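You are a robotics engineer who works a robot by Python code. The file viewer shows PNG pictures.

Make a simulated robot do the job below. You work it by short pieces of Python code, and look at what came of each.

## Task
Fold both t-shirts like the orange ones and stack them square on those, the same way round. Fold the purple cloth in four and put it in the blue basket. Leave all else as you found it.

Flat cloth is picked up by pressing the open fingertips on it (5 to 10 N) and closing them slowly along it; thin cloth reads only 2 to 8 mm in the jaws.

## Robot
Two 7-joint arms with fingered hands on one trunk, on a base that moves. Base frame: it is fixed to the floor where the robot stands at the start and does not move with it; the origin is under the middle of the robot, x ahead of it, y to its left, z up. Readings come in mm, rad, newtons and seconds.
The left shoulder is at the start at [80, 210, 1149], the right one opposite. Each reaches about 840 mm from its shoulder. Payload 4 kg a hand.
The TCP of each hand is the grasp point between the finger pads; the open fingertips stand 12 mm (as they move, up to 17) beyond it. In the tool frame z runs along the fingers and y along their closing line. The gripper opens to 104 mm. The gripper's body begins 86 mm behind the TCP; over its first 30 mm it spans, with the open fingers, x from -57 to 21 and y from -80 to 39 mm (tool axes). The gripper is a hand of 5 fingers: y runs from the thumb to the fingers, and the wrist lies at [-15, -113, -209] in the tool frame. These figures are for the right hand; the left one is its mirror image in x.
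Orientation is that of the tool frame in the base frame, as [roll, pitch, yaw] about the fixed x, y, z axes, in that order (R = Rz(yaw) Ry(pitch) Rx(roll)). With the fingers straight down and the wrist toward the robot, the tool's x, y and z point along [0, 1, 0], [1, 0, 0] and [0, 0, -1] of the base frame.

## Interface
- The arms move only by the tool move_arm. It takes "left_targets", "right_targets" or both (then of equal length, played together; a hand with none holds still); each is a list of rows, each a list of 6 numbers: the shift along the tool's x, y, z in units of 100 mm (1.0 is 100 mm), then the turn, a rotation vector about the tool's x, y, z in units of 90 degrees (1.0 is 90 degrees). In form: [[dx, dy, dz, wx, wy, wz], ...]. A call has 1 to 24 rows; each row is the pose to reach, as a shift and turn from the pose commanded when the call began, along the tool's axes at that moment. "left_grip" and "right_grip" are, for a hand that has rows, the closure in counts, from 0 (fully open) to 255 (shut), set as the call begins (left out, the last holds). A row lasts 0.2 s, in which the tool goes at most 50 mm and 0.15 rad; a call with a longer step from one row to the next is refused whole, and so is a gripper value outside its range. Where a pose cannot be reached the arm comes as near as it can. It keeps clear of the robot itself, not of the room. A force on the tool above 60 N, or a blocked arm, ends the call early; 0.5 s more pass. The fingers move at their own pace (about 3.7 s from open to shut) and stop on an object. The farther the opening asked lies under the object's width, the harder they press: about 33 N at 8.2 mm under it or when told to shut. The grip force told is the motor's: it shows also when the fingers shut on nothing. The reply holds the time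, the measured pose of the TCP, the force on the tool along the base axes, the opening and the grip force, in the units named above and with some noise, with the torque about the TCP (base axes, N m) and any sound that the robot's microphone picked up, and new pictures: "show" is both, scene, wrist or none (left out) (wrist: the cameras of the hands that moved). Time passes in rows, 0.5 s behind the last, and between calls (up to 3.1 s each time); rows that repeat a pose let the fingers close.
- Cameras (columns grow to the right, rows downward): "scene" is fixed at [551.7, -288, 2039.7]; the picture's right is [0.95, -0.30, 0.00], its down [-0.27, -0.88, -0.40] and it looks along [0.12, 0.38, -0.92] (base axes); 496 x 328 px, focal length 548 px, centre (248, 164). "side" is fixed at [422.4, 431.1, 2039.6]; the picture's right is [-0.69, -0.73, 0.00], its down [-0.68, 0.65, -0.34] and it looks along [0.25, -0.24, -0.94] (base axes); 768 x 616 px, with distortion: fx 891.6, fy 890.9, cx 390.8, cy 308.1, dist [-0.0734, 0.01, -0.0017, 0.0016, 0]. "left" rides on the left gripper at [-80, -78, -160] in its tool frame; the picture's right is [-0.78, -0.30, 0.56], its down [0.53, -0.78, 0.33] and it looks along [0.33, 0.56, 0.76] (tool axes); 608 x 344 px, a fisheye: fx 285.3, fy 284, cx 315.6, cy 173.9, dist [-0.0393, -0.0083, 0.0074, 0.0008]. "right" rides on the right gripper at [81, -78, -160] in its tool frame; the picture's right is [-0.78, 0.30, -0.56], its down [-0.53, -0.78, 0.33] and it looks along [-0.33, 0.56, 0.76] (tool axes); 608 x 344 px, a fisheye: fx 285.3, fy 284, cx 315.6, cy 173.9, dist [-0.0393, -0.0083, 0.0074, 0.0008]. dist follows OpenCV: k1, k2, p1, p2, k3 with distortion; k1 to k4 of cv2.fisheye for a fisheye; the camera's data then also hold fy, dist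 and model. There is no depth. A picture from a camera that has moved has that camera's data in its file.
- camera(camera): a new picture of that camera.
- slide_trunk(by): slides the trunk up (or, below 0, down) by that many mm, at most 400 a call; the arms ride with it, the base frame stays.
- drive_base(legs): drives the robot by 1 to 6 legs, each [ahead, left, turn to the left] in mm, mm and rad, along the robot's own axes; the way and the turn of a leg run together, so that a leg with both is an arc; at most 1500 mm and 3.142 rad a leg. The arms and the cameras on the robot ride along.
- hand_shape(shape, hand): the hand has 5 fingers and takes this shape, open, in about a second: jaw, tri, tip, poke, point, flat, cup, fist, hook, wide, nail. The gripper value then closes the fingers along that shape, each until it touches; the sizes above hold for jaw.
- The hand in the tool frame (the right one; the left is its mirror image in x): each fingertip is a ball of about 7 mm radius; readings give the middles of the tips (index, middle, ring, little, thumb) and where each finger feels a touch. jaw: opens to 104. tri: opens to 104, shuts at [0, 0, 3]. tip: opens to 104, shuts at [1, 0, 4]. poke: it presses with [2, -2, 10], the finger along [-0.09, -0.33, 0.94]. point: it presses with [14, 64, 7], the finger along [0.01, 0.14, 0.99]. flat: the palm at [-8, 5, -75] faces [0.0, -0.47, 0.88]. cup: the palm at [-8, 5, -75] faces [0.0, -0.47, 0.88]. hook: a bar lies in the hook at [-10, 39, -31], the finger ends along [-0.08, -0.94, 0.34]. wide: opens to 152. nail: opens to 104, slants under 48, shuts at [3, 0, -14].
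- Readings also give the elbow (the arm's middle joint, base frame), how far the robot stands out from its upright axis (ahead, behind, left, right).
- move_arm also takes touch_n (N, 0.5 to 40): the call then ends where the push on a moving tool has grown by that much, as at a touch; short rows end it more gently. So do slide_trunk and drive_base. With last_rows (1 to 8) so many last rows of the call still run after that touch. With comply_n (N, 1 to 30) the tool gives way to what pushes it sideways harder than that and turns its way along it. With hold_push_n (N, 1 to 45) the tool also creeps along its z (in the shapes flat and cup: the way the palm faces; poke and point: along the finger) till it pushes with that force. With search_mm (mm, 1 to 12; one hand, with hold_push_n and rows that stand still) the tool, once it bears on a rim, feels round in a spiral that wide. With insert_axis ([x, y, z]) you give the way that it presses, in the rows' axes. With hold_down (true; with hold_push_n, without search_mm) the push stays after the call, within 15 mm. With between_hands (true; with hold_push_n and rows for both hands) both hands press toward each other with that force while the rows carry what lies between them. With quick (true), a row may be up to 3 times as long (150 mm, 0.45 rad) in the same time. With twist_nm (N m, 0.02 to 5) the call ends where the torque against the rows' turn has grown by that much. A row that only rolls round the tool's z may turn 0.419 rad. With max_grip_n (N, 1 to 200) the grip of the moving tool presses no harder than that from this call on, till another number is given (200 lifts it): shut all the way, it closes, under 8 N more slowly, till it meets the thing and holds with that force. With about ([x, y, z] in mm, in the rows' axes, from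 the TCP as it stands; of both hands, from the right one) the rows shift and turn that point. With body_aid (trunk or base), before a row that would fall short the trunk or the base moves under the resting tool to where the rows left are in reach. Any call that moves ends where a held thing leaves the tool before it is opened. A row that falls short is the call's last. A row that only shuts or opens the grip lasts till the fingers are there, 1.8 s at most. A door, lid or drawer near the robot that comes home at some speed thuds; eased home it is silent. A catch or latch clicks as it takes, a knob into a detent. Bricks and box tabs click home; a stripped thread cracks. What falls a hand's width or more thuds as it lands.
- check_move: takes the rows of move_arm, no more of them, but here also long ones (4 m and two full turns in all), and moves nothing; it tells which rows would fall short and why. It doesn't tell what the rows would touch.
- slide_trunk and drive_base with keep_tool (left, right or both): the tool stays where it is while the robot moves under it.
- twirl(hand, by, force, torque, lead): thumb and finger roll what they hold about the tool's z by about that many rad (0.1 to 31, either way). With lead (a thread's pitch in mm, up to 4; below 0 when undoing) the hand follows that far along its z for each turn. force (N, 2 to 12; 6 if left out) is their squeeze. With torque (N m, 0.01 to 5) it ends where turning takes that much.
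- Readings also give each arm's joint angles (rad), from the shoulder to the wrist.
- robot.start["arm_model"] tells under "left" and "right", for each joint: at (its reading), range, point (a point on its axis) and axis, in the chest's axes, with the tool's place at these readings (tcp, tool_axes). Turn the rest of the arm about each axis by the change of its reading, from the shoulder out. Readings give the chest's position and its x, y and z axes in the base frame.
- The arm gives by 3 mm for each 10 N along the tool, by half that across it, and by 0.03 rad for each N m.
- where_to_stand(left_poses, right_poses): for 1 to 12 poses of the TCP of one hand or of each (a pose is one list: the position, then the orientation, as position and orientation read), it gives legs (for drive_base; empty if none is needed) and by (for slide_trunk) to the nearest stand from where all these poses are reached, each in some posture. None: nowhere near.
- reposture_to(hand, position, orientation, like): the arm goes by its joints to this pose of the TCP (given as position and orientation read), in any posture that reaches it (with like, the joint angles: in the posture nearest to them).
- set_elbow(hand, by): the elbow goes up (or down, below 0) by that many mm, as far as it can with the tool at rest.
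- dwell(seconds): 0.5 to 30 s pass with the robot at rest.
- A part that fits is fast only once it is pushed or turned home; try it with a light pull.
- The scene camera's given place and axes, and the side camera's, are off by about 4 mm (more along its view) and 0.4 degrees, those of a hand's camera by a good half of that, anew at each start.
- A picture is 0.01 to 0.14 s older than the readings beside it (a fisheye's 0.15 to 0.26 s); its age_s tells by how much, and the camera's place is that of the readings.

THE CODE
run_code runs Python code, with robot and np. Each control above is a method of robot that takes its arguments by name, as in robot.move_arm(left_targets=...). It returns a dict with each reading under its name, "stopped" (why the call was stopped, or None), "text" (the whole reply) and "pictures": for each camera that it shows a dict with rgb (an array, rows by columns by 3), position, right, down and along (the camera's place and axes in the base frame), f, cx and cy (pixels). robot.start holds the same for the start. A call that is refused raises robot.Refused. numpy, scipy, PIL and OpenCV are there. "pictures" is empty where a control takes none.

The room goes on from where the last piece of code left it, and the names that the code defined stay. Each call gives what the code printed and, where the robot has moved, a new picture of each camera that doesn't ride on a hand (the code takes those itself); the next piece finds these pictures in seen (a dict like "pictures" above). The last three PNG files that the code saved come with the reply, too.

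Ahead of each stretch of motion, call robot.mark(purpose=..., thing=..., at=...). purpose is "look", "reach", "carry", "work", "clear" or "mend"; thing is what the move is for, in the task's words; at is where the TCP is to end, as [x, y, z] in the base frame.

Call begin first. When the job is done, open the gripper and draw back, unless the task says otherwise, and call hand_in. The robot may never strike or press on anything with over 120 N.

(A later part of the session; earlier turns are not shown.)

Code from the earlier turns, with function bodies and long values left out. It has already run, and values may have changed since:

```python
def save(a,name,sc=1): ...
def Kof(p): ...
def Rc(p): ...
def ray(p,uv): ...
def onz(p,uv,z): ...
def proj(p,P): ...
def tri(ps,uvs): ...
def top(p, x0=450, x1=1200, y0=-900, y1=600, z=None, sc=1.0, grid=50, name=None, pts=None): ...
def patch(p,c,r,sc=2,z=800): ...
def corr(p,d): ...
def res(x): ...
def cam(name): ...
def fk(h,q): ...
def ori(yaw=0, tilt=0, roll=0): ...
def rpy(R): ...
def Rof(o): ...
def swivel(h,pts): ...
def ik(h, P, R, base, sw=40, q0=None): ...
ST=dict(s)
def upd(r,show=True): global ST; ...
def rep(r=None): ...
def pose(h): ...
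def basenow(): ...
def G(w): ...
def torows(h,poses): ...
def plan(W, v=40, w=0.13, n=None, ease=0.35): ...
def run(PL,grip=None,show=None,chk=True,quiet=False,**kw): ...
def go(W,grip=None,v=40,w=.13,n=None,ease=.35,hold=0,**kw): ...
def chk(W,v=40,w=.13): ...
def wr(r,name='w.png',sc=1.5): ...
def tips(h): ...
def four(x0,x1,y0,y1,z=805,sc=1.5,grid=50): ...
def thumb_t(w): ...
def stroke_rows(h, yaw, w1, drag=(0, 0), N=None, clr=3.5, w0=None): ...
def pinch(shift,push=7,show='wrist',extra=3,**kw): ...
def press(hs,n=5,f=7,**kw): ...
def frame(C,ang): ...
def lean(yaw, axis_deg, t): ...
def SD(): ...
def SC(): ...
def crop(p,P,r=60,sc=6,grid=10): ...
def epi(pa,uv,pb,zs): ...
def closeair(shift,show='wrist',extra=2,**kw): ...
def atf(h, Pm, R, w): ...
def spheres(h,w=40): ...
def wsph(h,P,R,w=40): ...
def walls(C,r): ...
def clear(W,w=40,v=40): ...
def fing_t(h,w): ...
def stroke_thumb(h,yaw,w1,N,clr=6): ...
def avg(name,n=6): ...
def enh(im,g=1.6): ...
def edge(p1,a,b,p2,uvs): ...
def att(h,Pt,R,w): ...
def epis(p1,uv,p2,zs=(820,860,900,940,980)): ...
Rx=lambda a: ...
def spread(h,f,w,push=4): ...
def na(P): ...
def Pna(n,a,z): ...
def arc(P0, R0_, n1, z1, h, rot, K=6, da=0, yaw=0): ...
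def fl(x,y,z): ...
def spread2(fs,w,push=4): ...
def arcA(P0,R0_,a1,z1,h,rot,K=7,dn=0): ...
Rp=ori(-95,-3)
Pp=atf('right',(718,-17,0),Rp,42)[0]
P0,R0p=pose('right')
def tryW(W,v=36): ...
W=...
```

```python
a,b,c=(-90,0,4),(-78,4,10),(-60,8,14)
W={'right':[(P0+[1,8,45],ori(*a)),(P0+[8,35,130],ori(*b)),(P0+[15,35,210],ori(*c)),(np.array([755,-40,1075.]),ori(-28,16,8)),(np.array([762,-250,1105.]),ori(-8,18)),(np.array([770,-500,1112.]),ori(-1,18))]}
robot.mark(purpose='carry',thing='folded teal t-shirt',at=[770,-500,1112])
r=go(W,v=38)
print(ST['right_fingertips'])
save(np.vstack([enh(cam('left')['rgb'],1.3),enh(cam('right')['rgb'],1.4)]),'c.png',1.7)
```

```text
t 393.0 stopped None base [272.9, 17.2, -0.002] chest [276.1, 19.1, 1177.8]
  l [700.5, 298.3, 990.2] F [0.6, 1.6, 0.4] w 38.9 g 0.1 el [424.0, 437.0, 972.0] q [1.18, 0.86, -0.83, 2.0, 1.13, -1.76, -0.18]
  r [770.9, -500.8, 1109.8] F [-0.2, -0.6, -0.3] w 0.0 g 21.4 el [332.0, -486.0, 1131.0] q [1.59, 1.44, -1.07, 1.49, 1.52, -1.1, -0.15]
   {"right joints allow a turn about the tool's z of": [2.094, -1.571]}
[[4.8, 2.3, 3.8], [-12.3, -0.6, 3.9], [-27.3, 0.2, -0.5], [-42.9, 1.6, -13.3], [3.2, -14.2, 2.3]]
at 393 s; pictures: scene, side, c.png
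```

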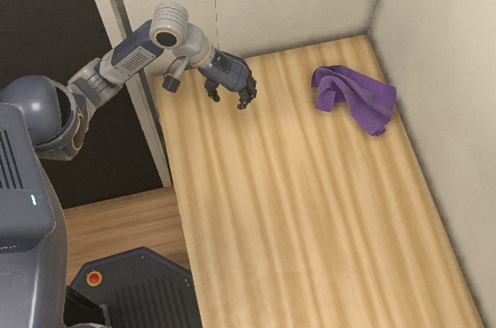

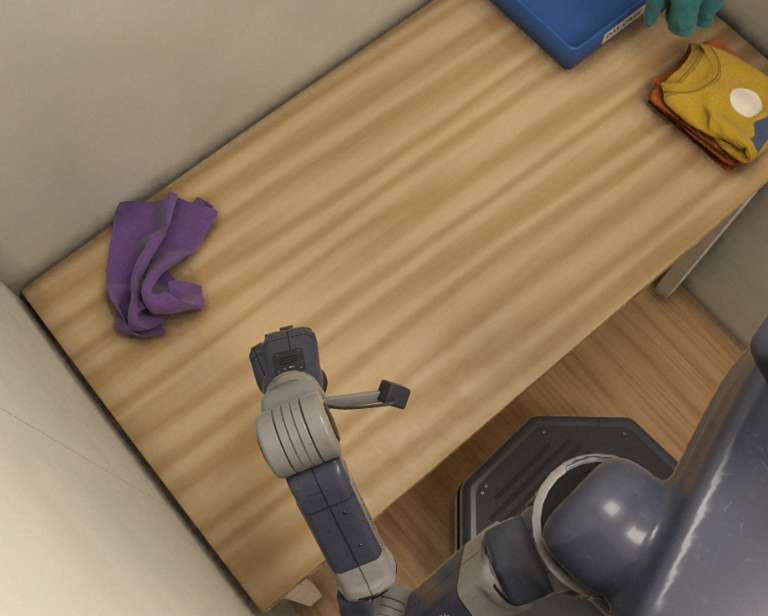

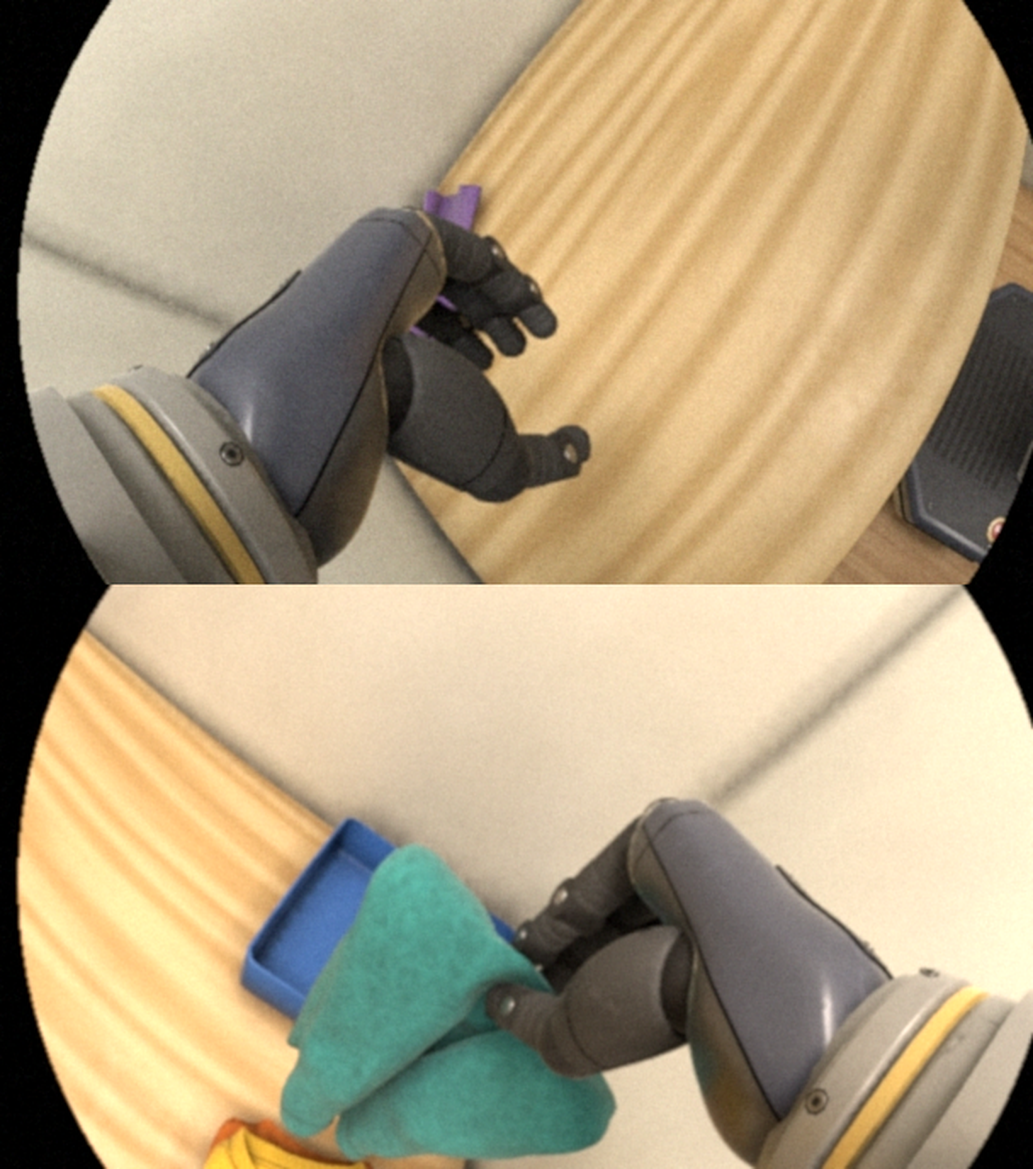

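```python
r=upd(robot.drive_base(legs=[[-280,-148,0]],keep_tool='right'))
print(ST['right_fingertips'])
pS=avg('side',6);pR=avg('right',4);pL=avg('left',4)
a=enh(top(pS,480,860,-680,-340,z=855,sc=2.2,grid=50),1.2);b=enh(top(pS,480,860,-680,-340,z=830,sc=2.2,grid=50),1.2)
save(np.hstack([a,b]),'a.png')
save(np.vstack([enh(pL['rgb'],1.3),enh(pR['rgb'],1.4)]),'c.png',1.7)
save(enh(crop(pS,(720,-500,900),r=90,sc=5),1.3),'b.png')
```

```text
t 402.1 stopped None base [-1.7, -129.3, 0.005] chest [0.9, -128.3, 1178.5]
  l [423.5, 151.9, 990.2] F [-1.5, 2.3, 0.4] w 38.9 g 0.1 el [146.0, 290.1, 972.0] q [1.18, 0.86, -0.83, 2.0, 1.13, -1.76, -0.18]
  r [775.4, -497.8, 1109.8] F [-1.3, -0.6, -0.9] w 0.0 g 22.4 el [311.0, -528.0, 1191.0] q [0.63, 1.64, -1.21, 0.64, 1.3, -0.88, 0.02]
[[4.8, 2.3, 3.8], [-12.3, -0.6, 3.9], [-27.3, 0.2, -0.5], [-42.9, 1.6, -13.3], [3.2, -14.2, 2.3]]
at 403 s; pictures: scene, side, a.png, c.png, b.png
```

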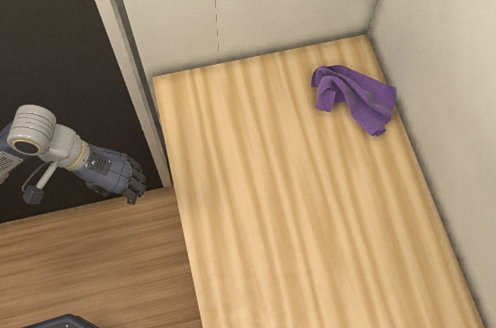

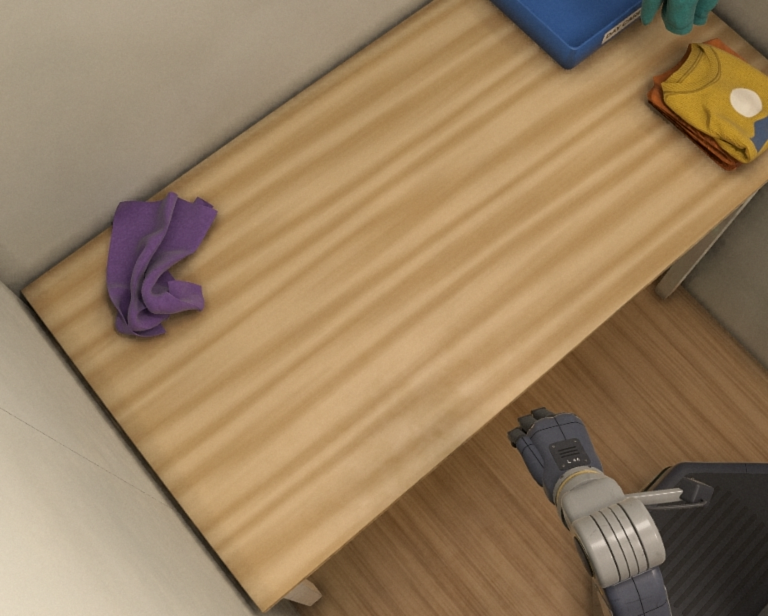

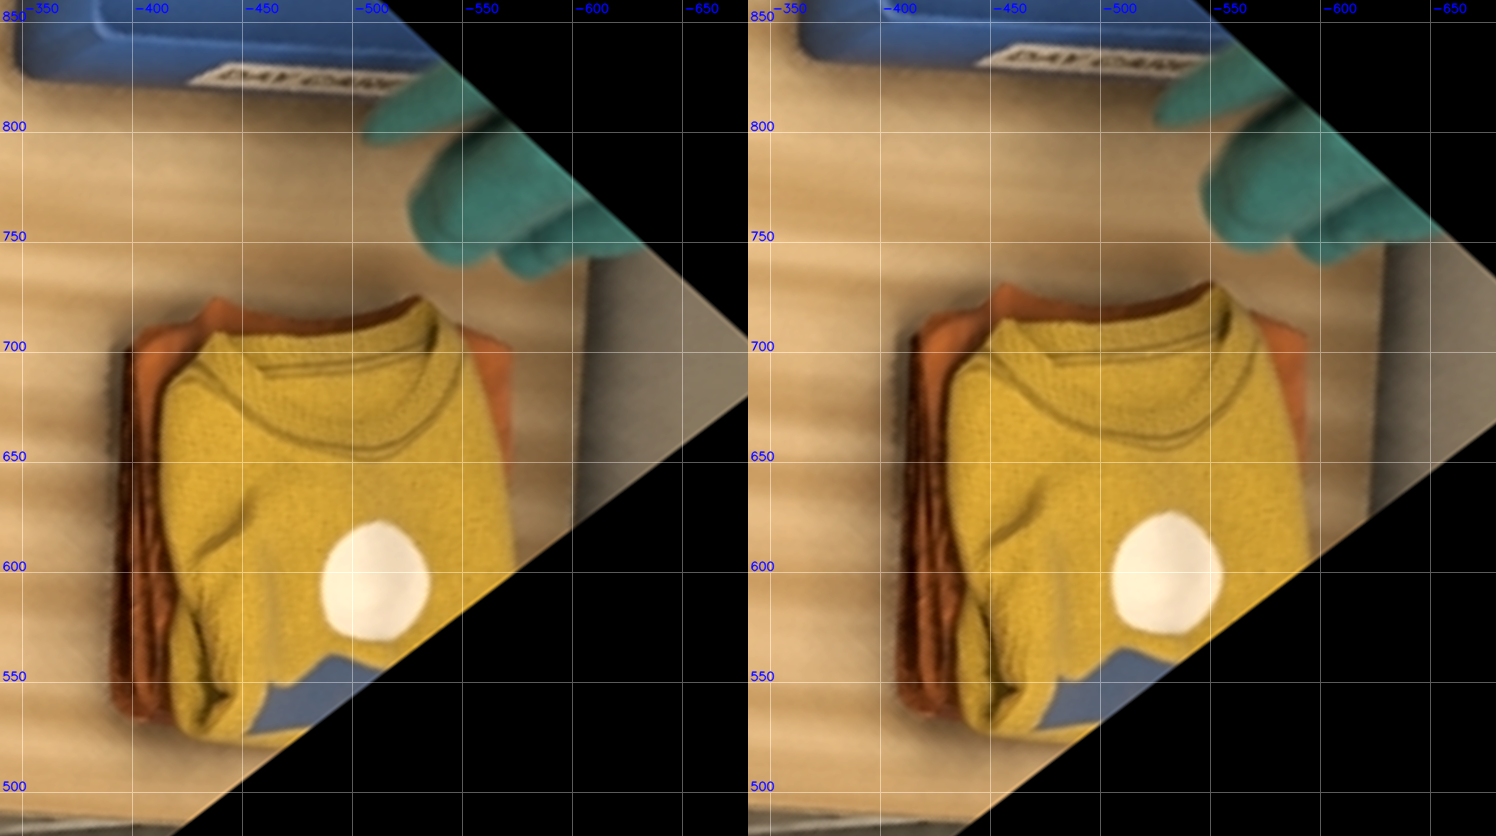

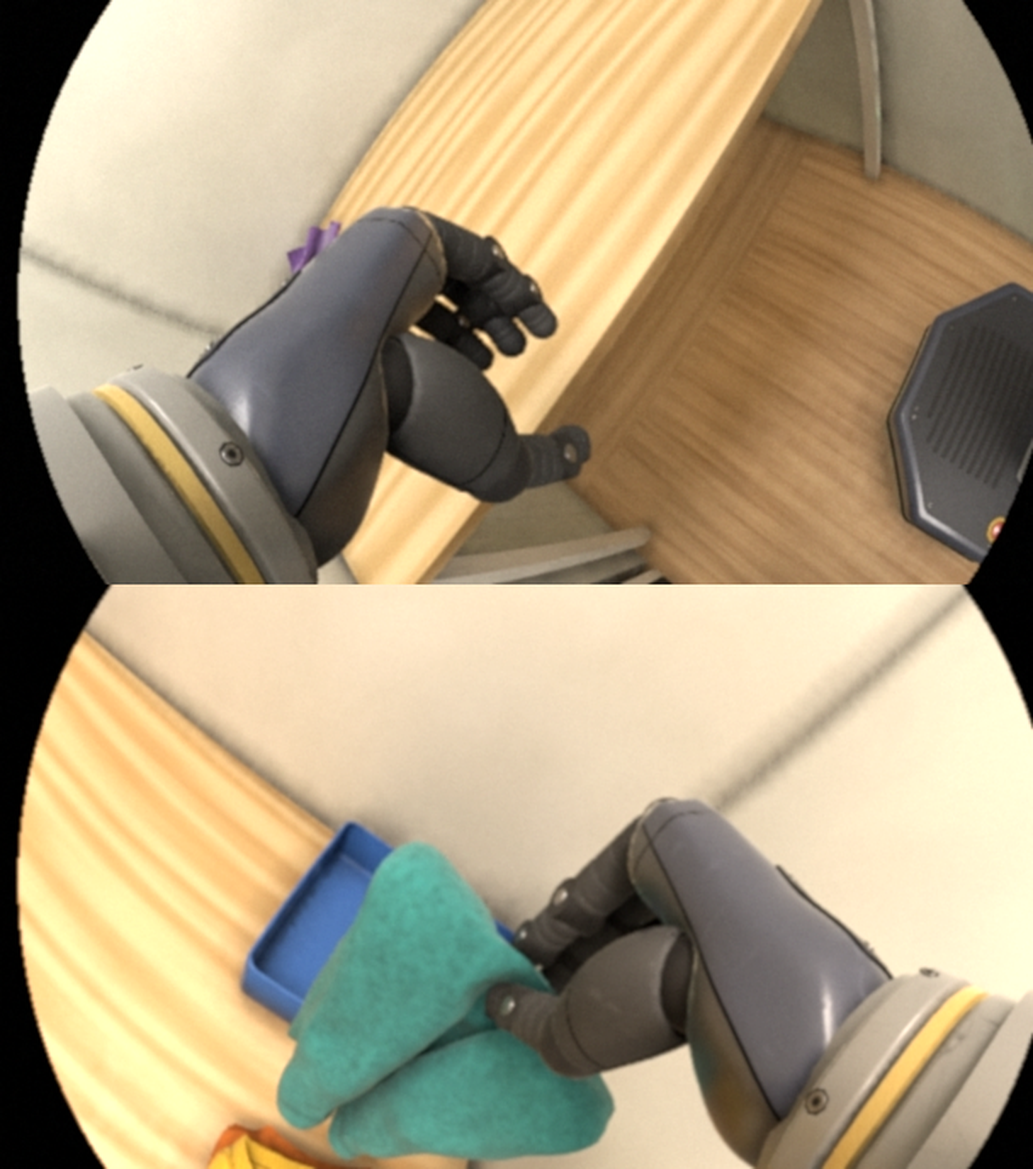

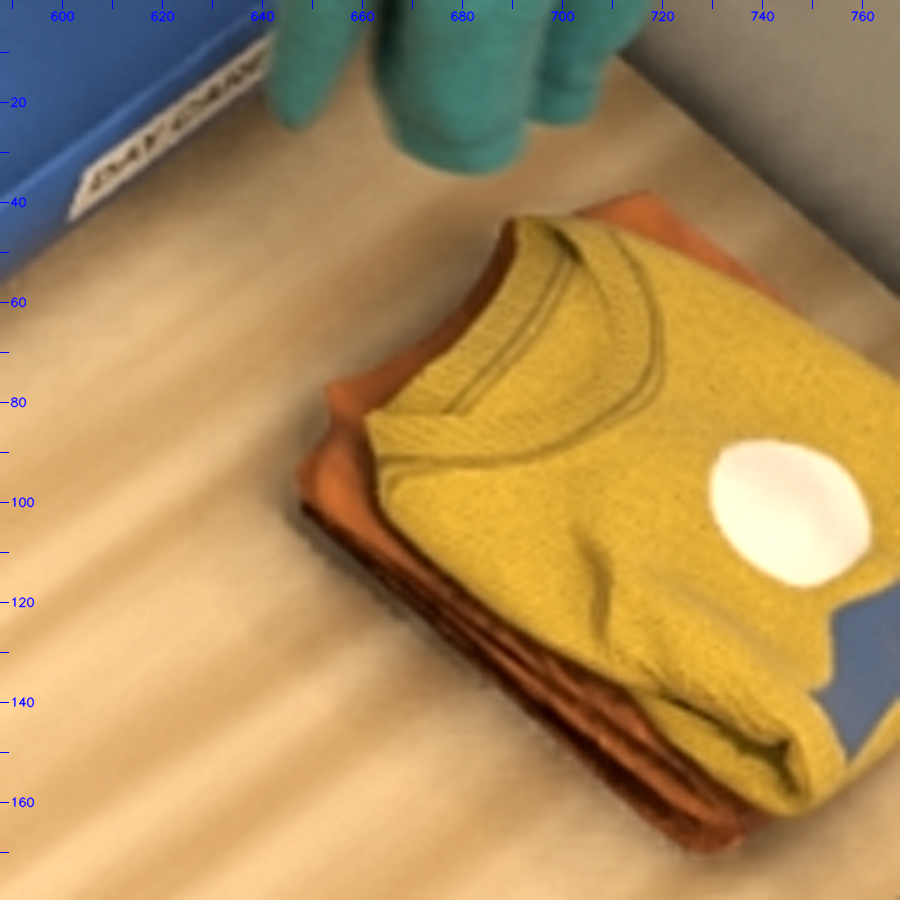

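```python
print(tri([pS,pR],[(682,34),(173,317)]));print(tri([pS,pR],[(702,24),(203,334)]));print(tri([pS,pR],[(647,26),(172,266)]))
save(enh(crop(pR,(750,-490,960),r=85,sc=6),1.6),'a.png');print(pR['position'],pose('right'))
```

```text
(array([ 718.145, -456.928,  951.527]), [0.6452691907448952, 0.6452691907445981])
(array([ 710.887, -490.451,  955.189]), [2.0130921759547005, 2.0130921759547804])
(array([ 769.655, -437.595,  942.929]), [3.008512080562814, 3.0085120805628462])
[ 652.8 -414.5 1237.4] (array([ 775.4, -497.8, 1109.8]), array([[ 0.016,  0.951,  0.309],
       [ 1.   , -0.014, -0.007],
       [-0.002,  0.309, -0.951]]))
at 403 s; pictures: a.png
```

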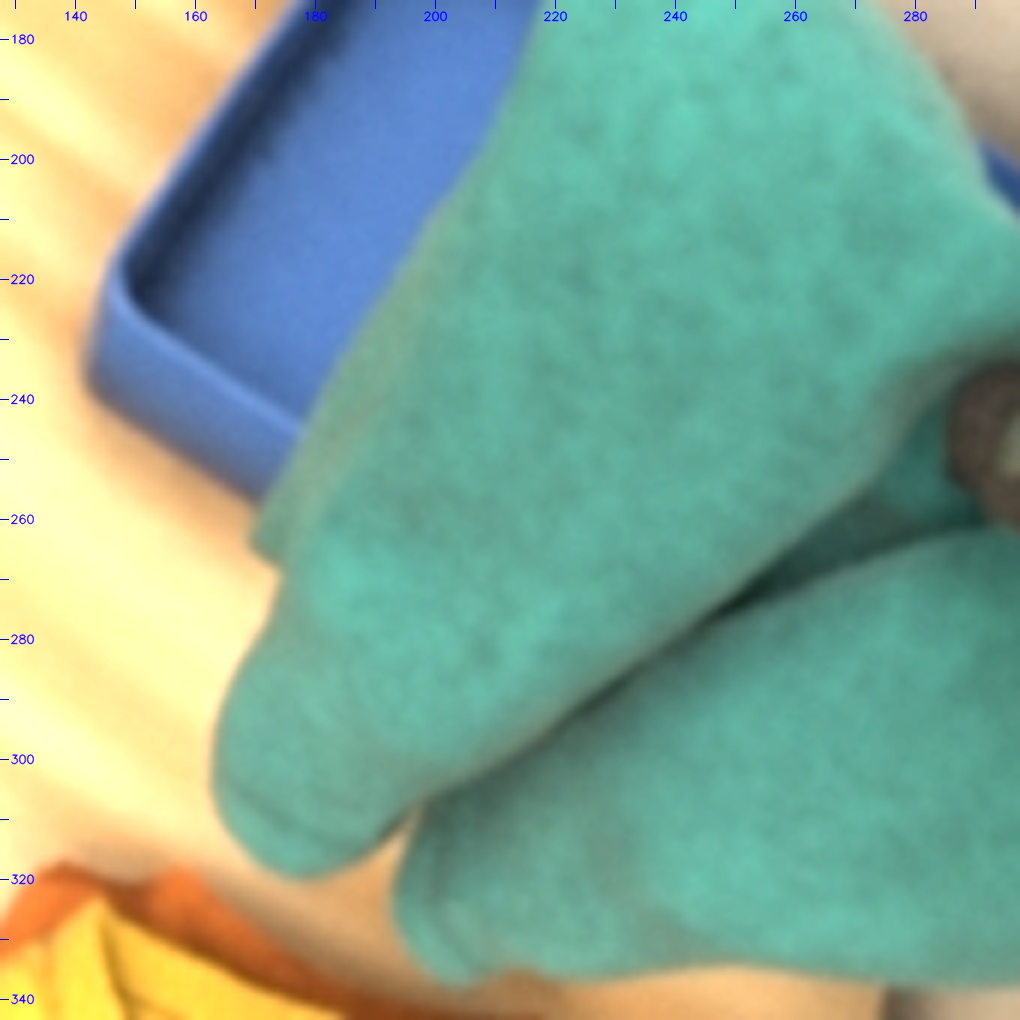

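```python
pts=[((790,-508,1045),18),((772,-509,1005),19),((708,-508,1004),24),((643,-506,987),33),((597,-504,951),43),((571,-503,918),50),((559,-503,890),54)]
W={'right':[(np.array(p,float),ori(-1,t)) for p,t in pts]}
clear(W,5)
robot.mark(purpose='carry',thing='folded teal t-shirt',at=[559,-503,890])
r=go(W,v=22)
print(ST['right_fingertips'])
pS=avg('side',6);pR=avg('right',4)
save(enh(crop(pS,(660,-500,880),r=90,sc=5),1.3),'b.png');save(enh(pR['rgb'],1.5),'c.png',1.8)
save(enh(top(pS,480,860,-680,-340,z=875,sc=2.2,grid=50),1.2),'a.png')
```

```text
hand-hand [576, 575, 566, 551, 535, 524, 518, 518, 523, 529] walls b/l/r [278. 280.  62.]
t 405.9 stopped stopped in row 10 (right hand): the arm was blocked (forearm on something outside); the commanded pose is now the measured one base [-1.6, -129.2, 0.005] chest [0.9, -126.9, 1178.0]
  l [423.7, 153.0, 989.8] F [0.0, 1.9, 0.3] w 38.9 g 0.0 el [146.0, 290.1, 972.0] q [1.18, 0.86, -0.83, 2.0, 1.13, -1.76, -0.18]
  r [716.8, -505.5, 1003.9] F [0.0, -1.1, 0.3] w 0.0 g 22.1 el [235.0, -584.0, 1108.0] q [0.94, 1.35, -1.33, 1.14, 1.01, -0.65, 0.29]
   {"right joints allow a turn about the tool's z of": [2.094, -1.222], 'the right forearm leant on something, up to 24 N': '', 'stops so far': 1}
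[[4.8, 2.3, 3.8], [-12.3, -0.6, 3.9], [-27.3, 0.2, -0.5], [-42.9, 1.6, -13.3], [3.2, -14.2, 2.3]]
at 407 s; pictures: scene, side, b.png, c.png, a.png
```

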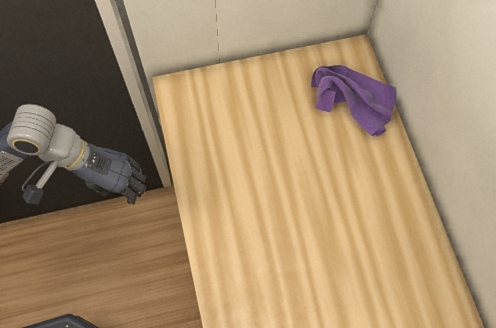

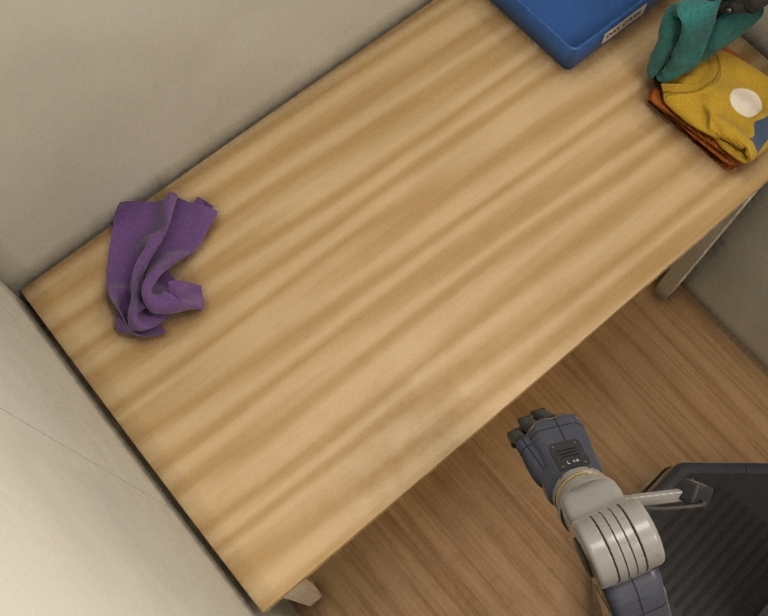

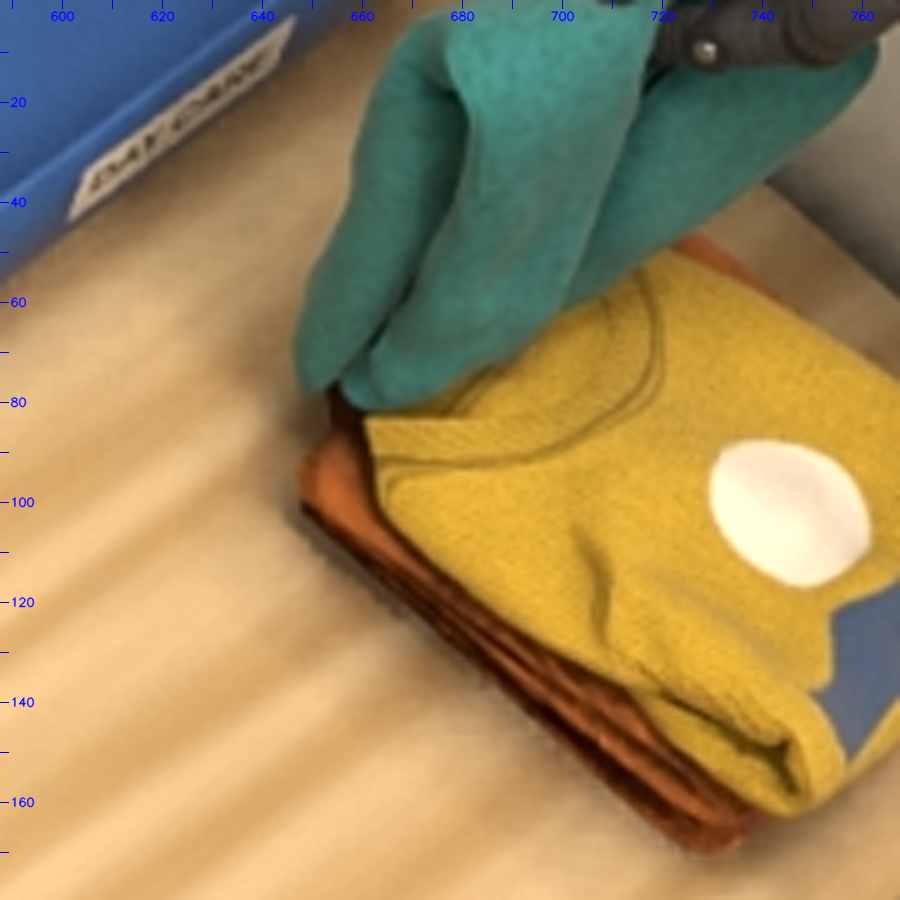

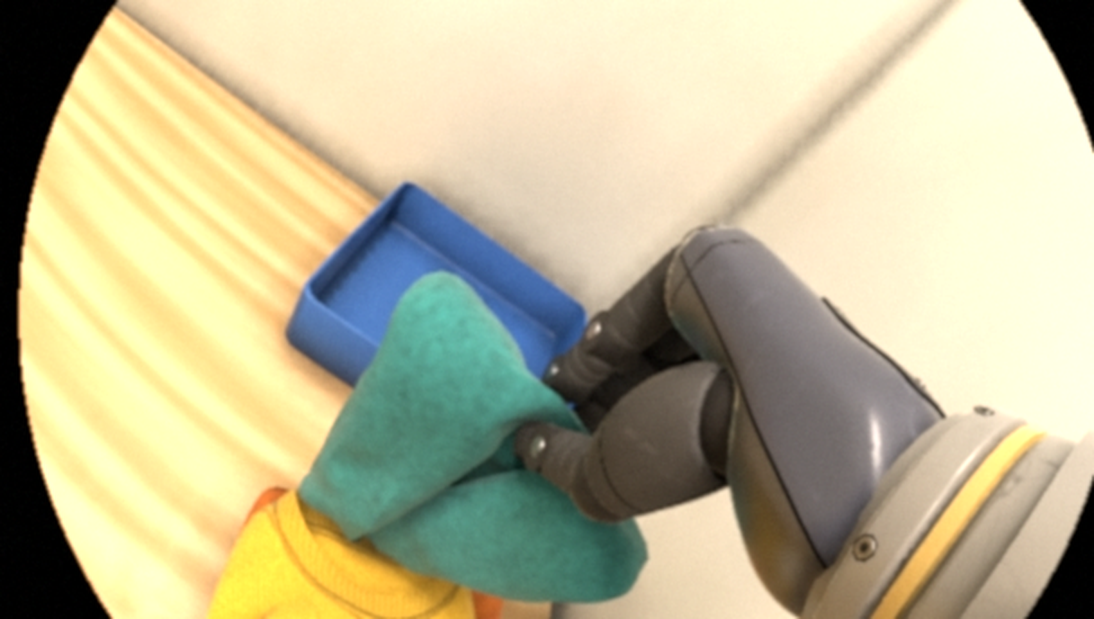

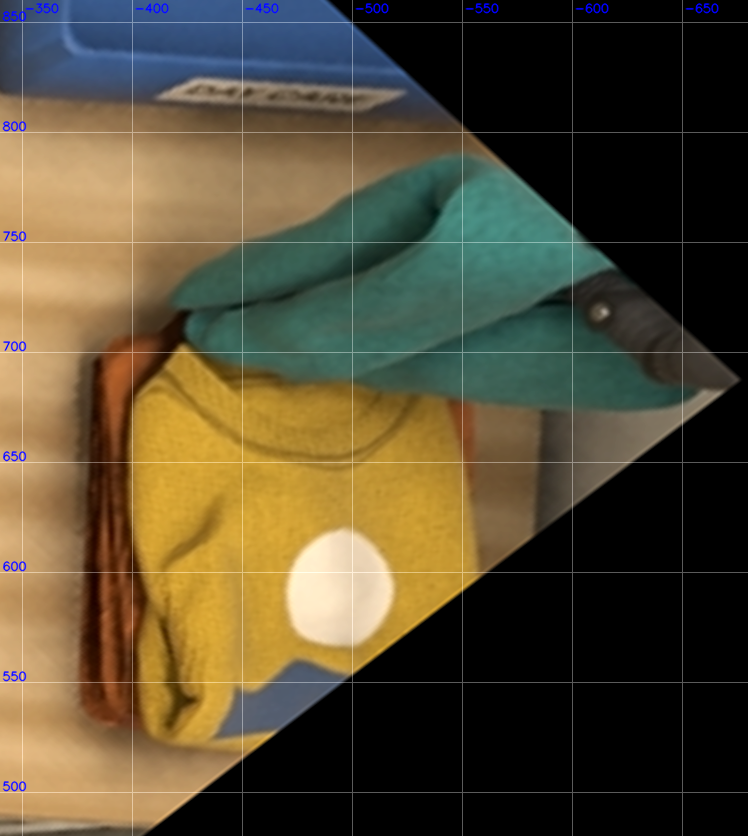

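```python
robot.mark(purpose='mend',thing='right elbow away from the wall',at=pose('right')[0].tolist())
r=upd(robot.set_elbow(hand='right',by=-140))
print(r['text'][:600])
b=basenow()
for p,t in pts[3:]:
    for sw in (0,20):
        q,e,el,s=ik('right',p,ori(-1,t),b,sw,q0=np.array(ST['right_joint angles']));print(p,sw,q.round(2),round(e,1),el.round(0),round(s))
```

```text
t 408.9 stopped None base [-1.6, -129.3, 0.005] chest [1.1, -127.5, 1178.3]
  l [423.7, 152.5, 989.7] F [-0.4, 2.0, 0.0] w 38.9 g 0.0 el [146.0, 290.1, 972.0] q [1.18, 0.86, -0.83, 2.0, 1.13, -1.76, -0.18]
  r [717.2, -505.1, 1003.3] F [0.4, 0.2, -0.5] w 0.0 g 22.1 el [277.0, -465.0, 991.0] q [0.55, 0.96, -0.3, 1.14, 0.5, -1.03, -0.22]
   {'right hand out of reach, approached as far as the arm can': 'row 1', 'the right forearm leant on something, up to 6 N': '', 'stops so far': 1}
time_s: 408.9
left_position: [423.7, 152.5, 989.7]
left_orientation: [-3.142, 0.002, 1.045]
left_contact_force: [-0.4, 2.0, 0.0]
left_torque: [-0.27, -0.01, -0.04]
left_gripper_width: 38.9
left_grasp_force: 0.0
left_shape: jaw
left_fingertips: [[-6.5, 27.5, 4.0], [11.5, 26.9, 4.3], [28.3, 27.3, 0.0], [43.1, 29.3, -12.4], [-0.1, -27.9, 3.2]]
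left_joint angles: [1.176, 0.857, -0.834, 2.004, 1.129, -1.763, -0.176]
left_elbow: [146.0, 290.1, 972.0]
right_position: [717.2, -505.1, 1003.3]
right_orientation: [2.73, -0.002, 1.554]
right_contact_force: [0.4, 0.2, -0.5]
right_torque: [-0.01, -0.03, -0.
(643, -506, 987) 0 [ 0.47  0.61 -0.    1.53  0.49 -1.01 -0.44] 0.0 [ 217. -410.  922.] 0
(643, -506, 987) 20 [ 0.85  0.68 -0.57  1.53  0.6  -0.89 -0.19] 0.0 [ 186. -479.  935.] 20
(597, -504, 951) 0 [ 0.55  0.32 -0.01  1.67  0.77 -0.78 -0.7 ] 0.0 [ 142. -379.  887.] 0
(597, -504, 951) 20 [ 1.2   0.43 -0.85  1.67  0.78 -0.6  -0.41] 0.0 [ 106. -451.  900.] 20
(571, -503, 918) 0 [ 0.61  0.15 -0.01  1.65  1.15 -0.63 -1.1 ] 0.0 [  98. -354.  879.] 0
(571, -503, 918) 20 [ 1.56  0.31 -1.19  1.65  1.22 -0.39 -0.9 ] 0.0 [  60. -425.  890.] 20
(559, -503, 890) 0 [ 0.65  0.08 -0.03  1.57  1.49 -0.6  -1.46] 0.0 [  80. -342.  878.] 0
(559, -503, 890) 20 [ 1.79  0.27 -1.4   1.57  1.76 -0.35 -1.49] 0.0 [  42. -411.  888.] 20
at 409 s; pictures: scene, side
```

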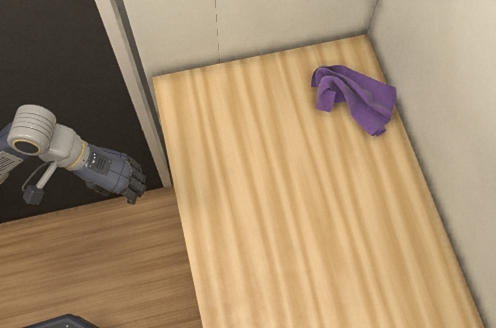

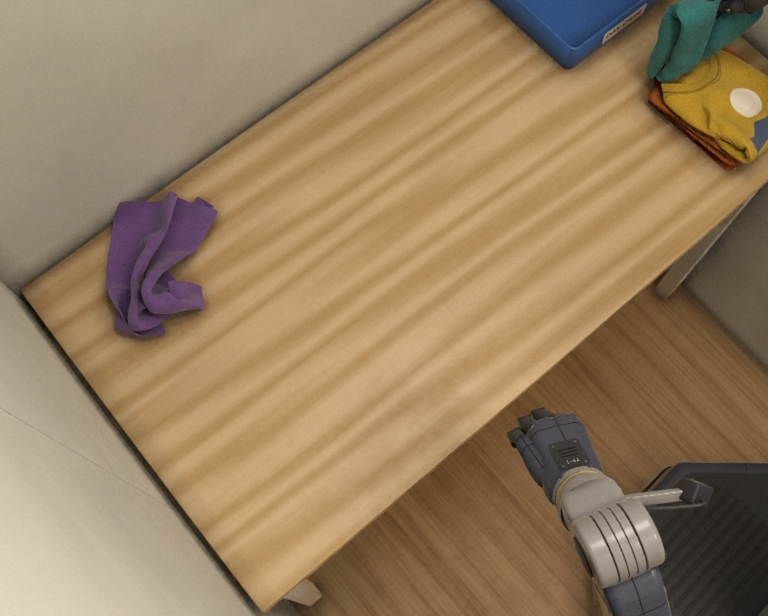

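```python
robot.mark(purpose='carry',thing='folded teal t-shirt',at=[559,-503,890])
W={'right':[(np.array(p,float),ori(-1,t)) for p,t in [((680,-506,1000),27)]+pts[3:]]}
PL=plan(W,20);N=len(PL['right']);k=N//2
r=run({'right':PL['right'][:k]})
if ST['right_elbow'][1]>-520 and not ST['stopped']:
    r=run({'right':PL['right'][k:]})
print(ST['right_fingertips'])
pS=avg('side',6);pR=avg('right',4)
save(enh(crop(pS,(660,-500,880),r=90,sc=5),1.3),'b.png');save(enh(pR['rgb'],1.5),'c.png',1.8)
save(enh(top(pS,480,860,-680,-340,z=875,sc=2.2,grid=50),1.2),'a.png')
```

```text
t 410.8 stopped None base [-1.6, -129.3, 0.005] chest [0.2, -127.7, 1178.3]
  l [423.5, 152.4, 990.1] F [-0.4, 2.1, -0.2] w 38.9 g 0.1 el [146.0, 290.1, 972.0] q [1.18, 0.86, -0.83, 2.0, 1.13, -1.76, -0.18]
  r [629.0, -506.0, 979.5] F [2.5, 0.1, -0.7] w 0.0 g 22.1 el [180.0, -430.0, 911.0] q [0.7, 0.54, -0.28, 1.6, 0.6, -0.9, -0.39]
   {"right joints allow a turn about the tool's z of": [3.665, -2.967], 'stops so far': 1}
t 412.9 stopped None base [-1.6, -129.3, 0.005] chest [-0.1, -127.4, 1178.3]
  l [423.6, 152.7, 989.9] F [-0.4, 1.7, -0.4] w 38.9 g 0.0 el [147.0, 290.0, 972.0] q [1.18, 0.86, -0.83, 2.0, 1.13, -1.76, -0.18]
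  r [558.6, -503.9, 891.1] F [1.0, -0.1, 1.3] w 0.0 g 21.8 el [77.0, -344.0, 878.0] q [0.87, 0.08, -0.25, 1.59, 1.48, -0.59, -1.42]
   {"right joints allow a turn about the tool's z of": [0.349, -5.236], 'stops so far': 1}
[[4.4, 2.7, 4.4], [-12.3, -0.6, 3.9], [-27.3, 0.2, -0.5], [-42.9, 1.6, -13.3], [2.7, -12.1, 1.3]]
at 415 s; pictures: scene, side, b.png, c.png, a.png
```

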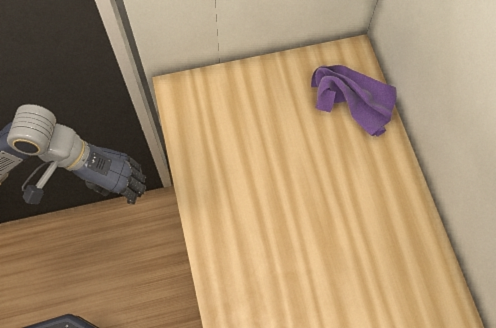

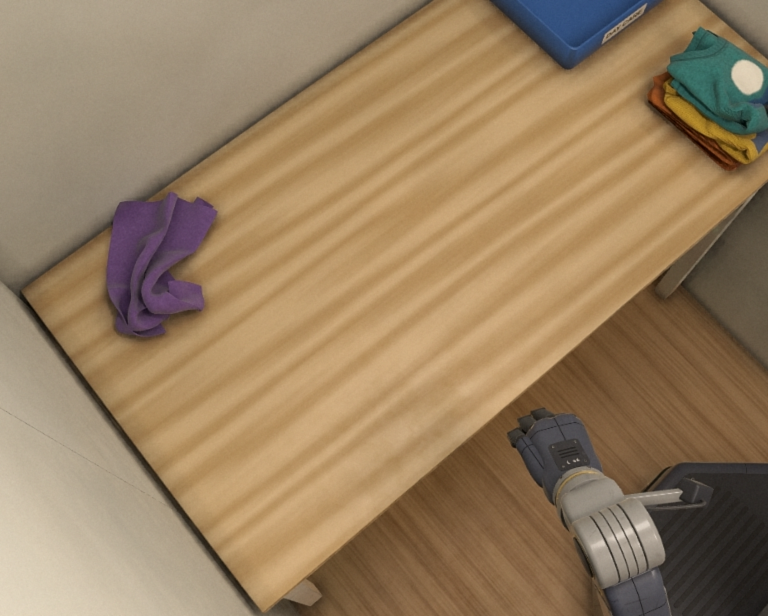

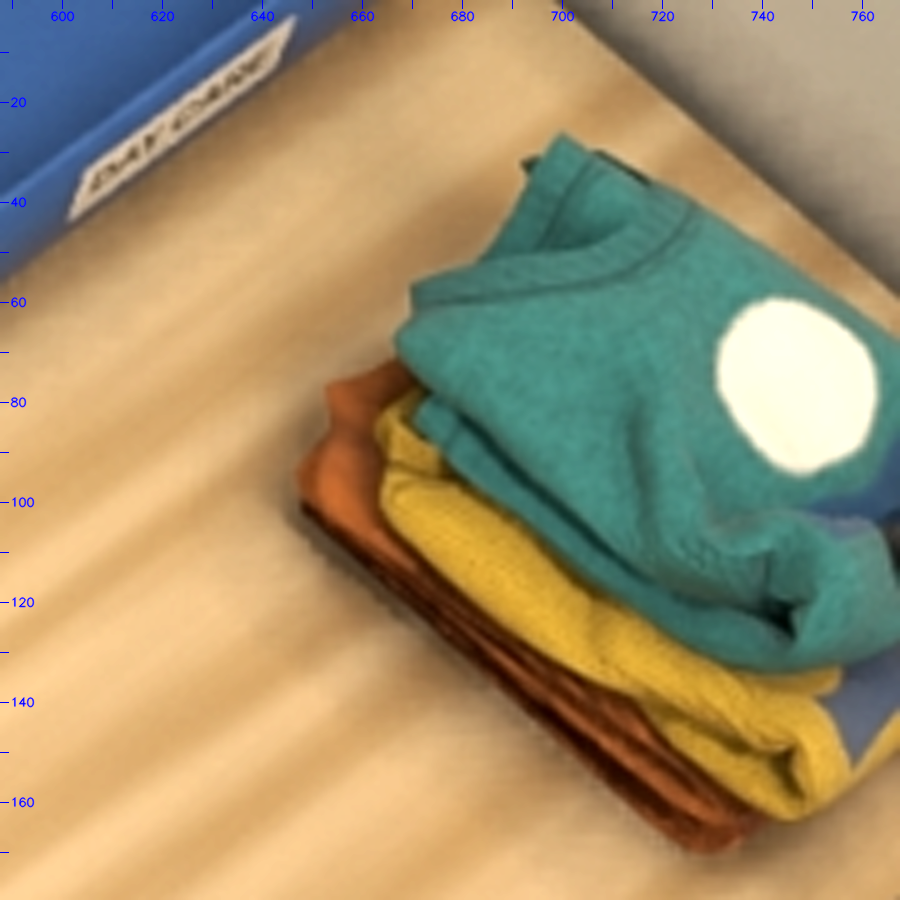

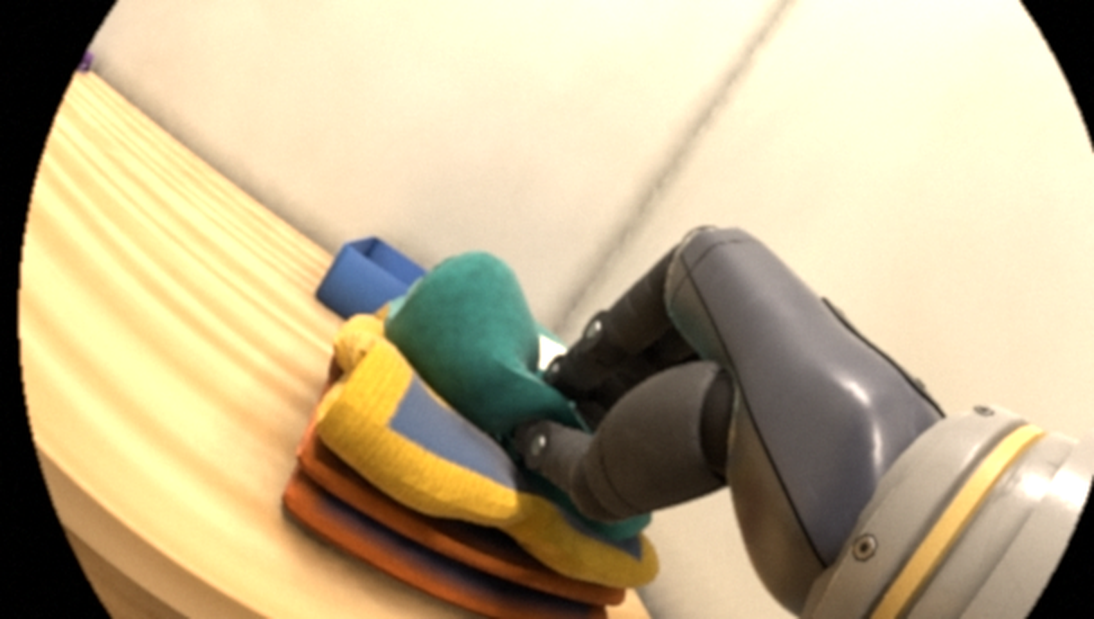

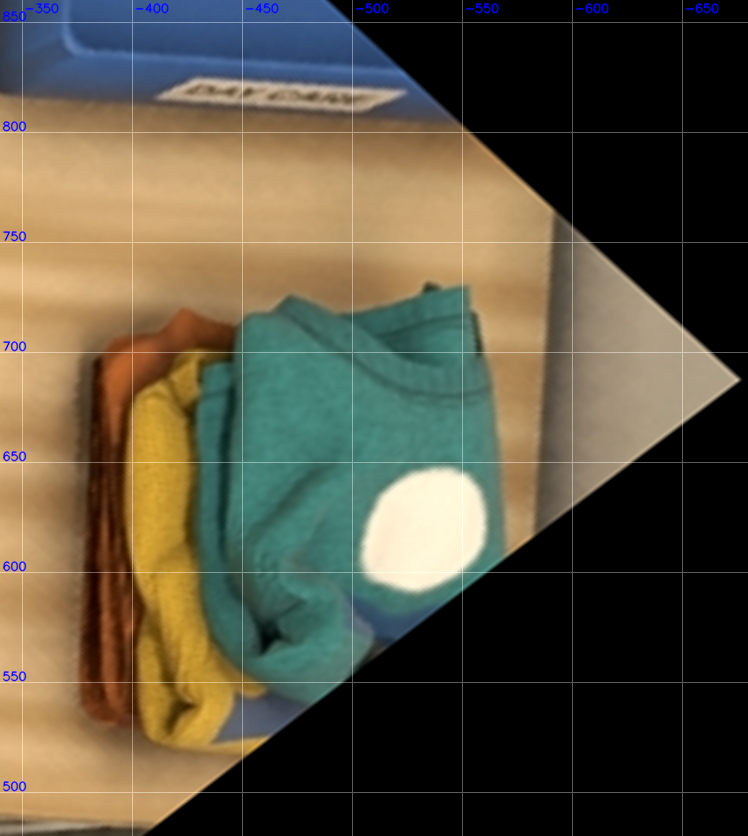

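```python
Pr,Rr=pose('right')
robot.mark(purpose='clear',thing='folded teal t-shirt',at=[520,-503,985])
r=go({'right':[(Pr+[-3,0,8],Rr)]},grip={'right':26},n=5,quiet=True)
W={'right':[(Pr+[-25,0,13],Rr),(Pr+[-48,0,30],ori(-1,50)),(Pr+[-45,0,75],ori(-1,40)),(Pr+[-15,4,110],ori(-1,30))]}
r=go(W,v=20)
pS=avg('side',6);pR=avg('right',4)
save(enh(crop(pS,(660,-500,880),r=90,sc=5),1.3),'b.png');save(enh(pR['rgb'],1.5),'c.png',1.8)
save(np.hstack([enh(top(pS,480,800,-640,-360,z=890,sc=2.4,grid=50),1.2),enh(top(pR,480,800,-640,-360,z=890,sc=2.4,grid=50),1.4)]),'a.png')
```

```text
t 418.8 stopped None base [-1.6, -129.3, 0.005] chest [0.3, -127.8, 1178.1]
  l [423.6, 152.2, 990.2] F [-0.3, 1.5, -0.2] w 38.9 g 0.0 el [147.0, 290.0, 972.0] q [1.18, 0.86, -0.83, 2.0, 1.13, -1.76, -0.18]
  r [543.9, -501.0, 1001.3] F [1.1, -0.3, 0.8] w 24.8 g 0.0 el [156.0, -429.0, 902.0] q [0.83, 0.47, -0.28, 1.9, 0.59, -1.24, -0.32]
   {"right joints allow a turn about the tool's z of": [4.014, -3.316], 'stops so far': 1}
at 419 s; pictures: scene, side, b.png, c.png, a.png
```

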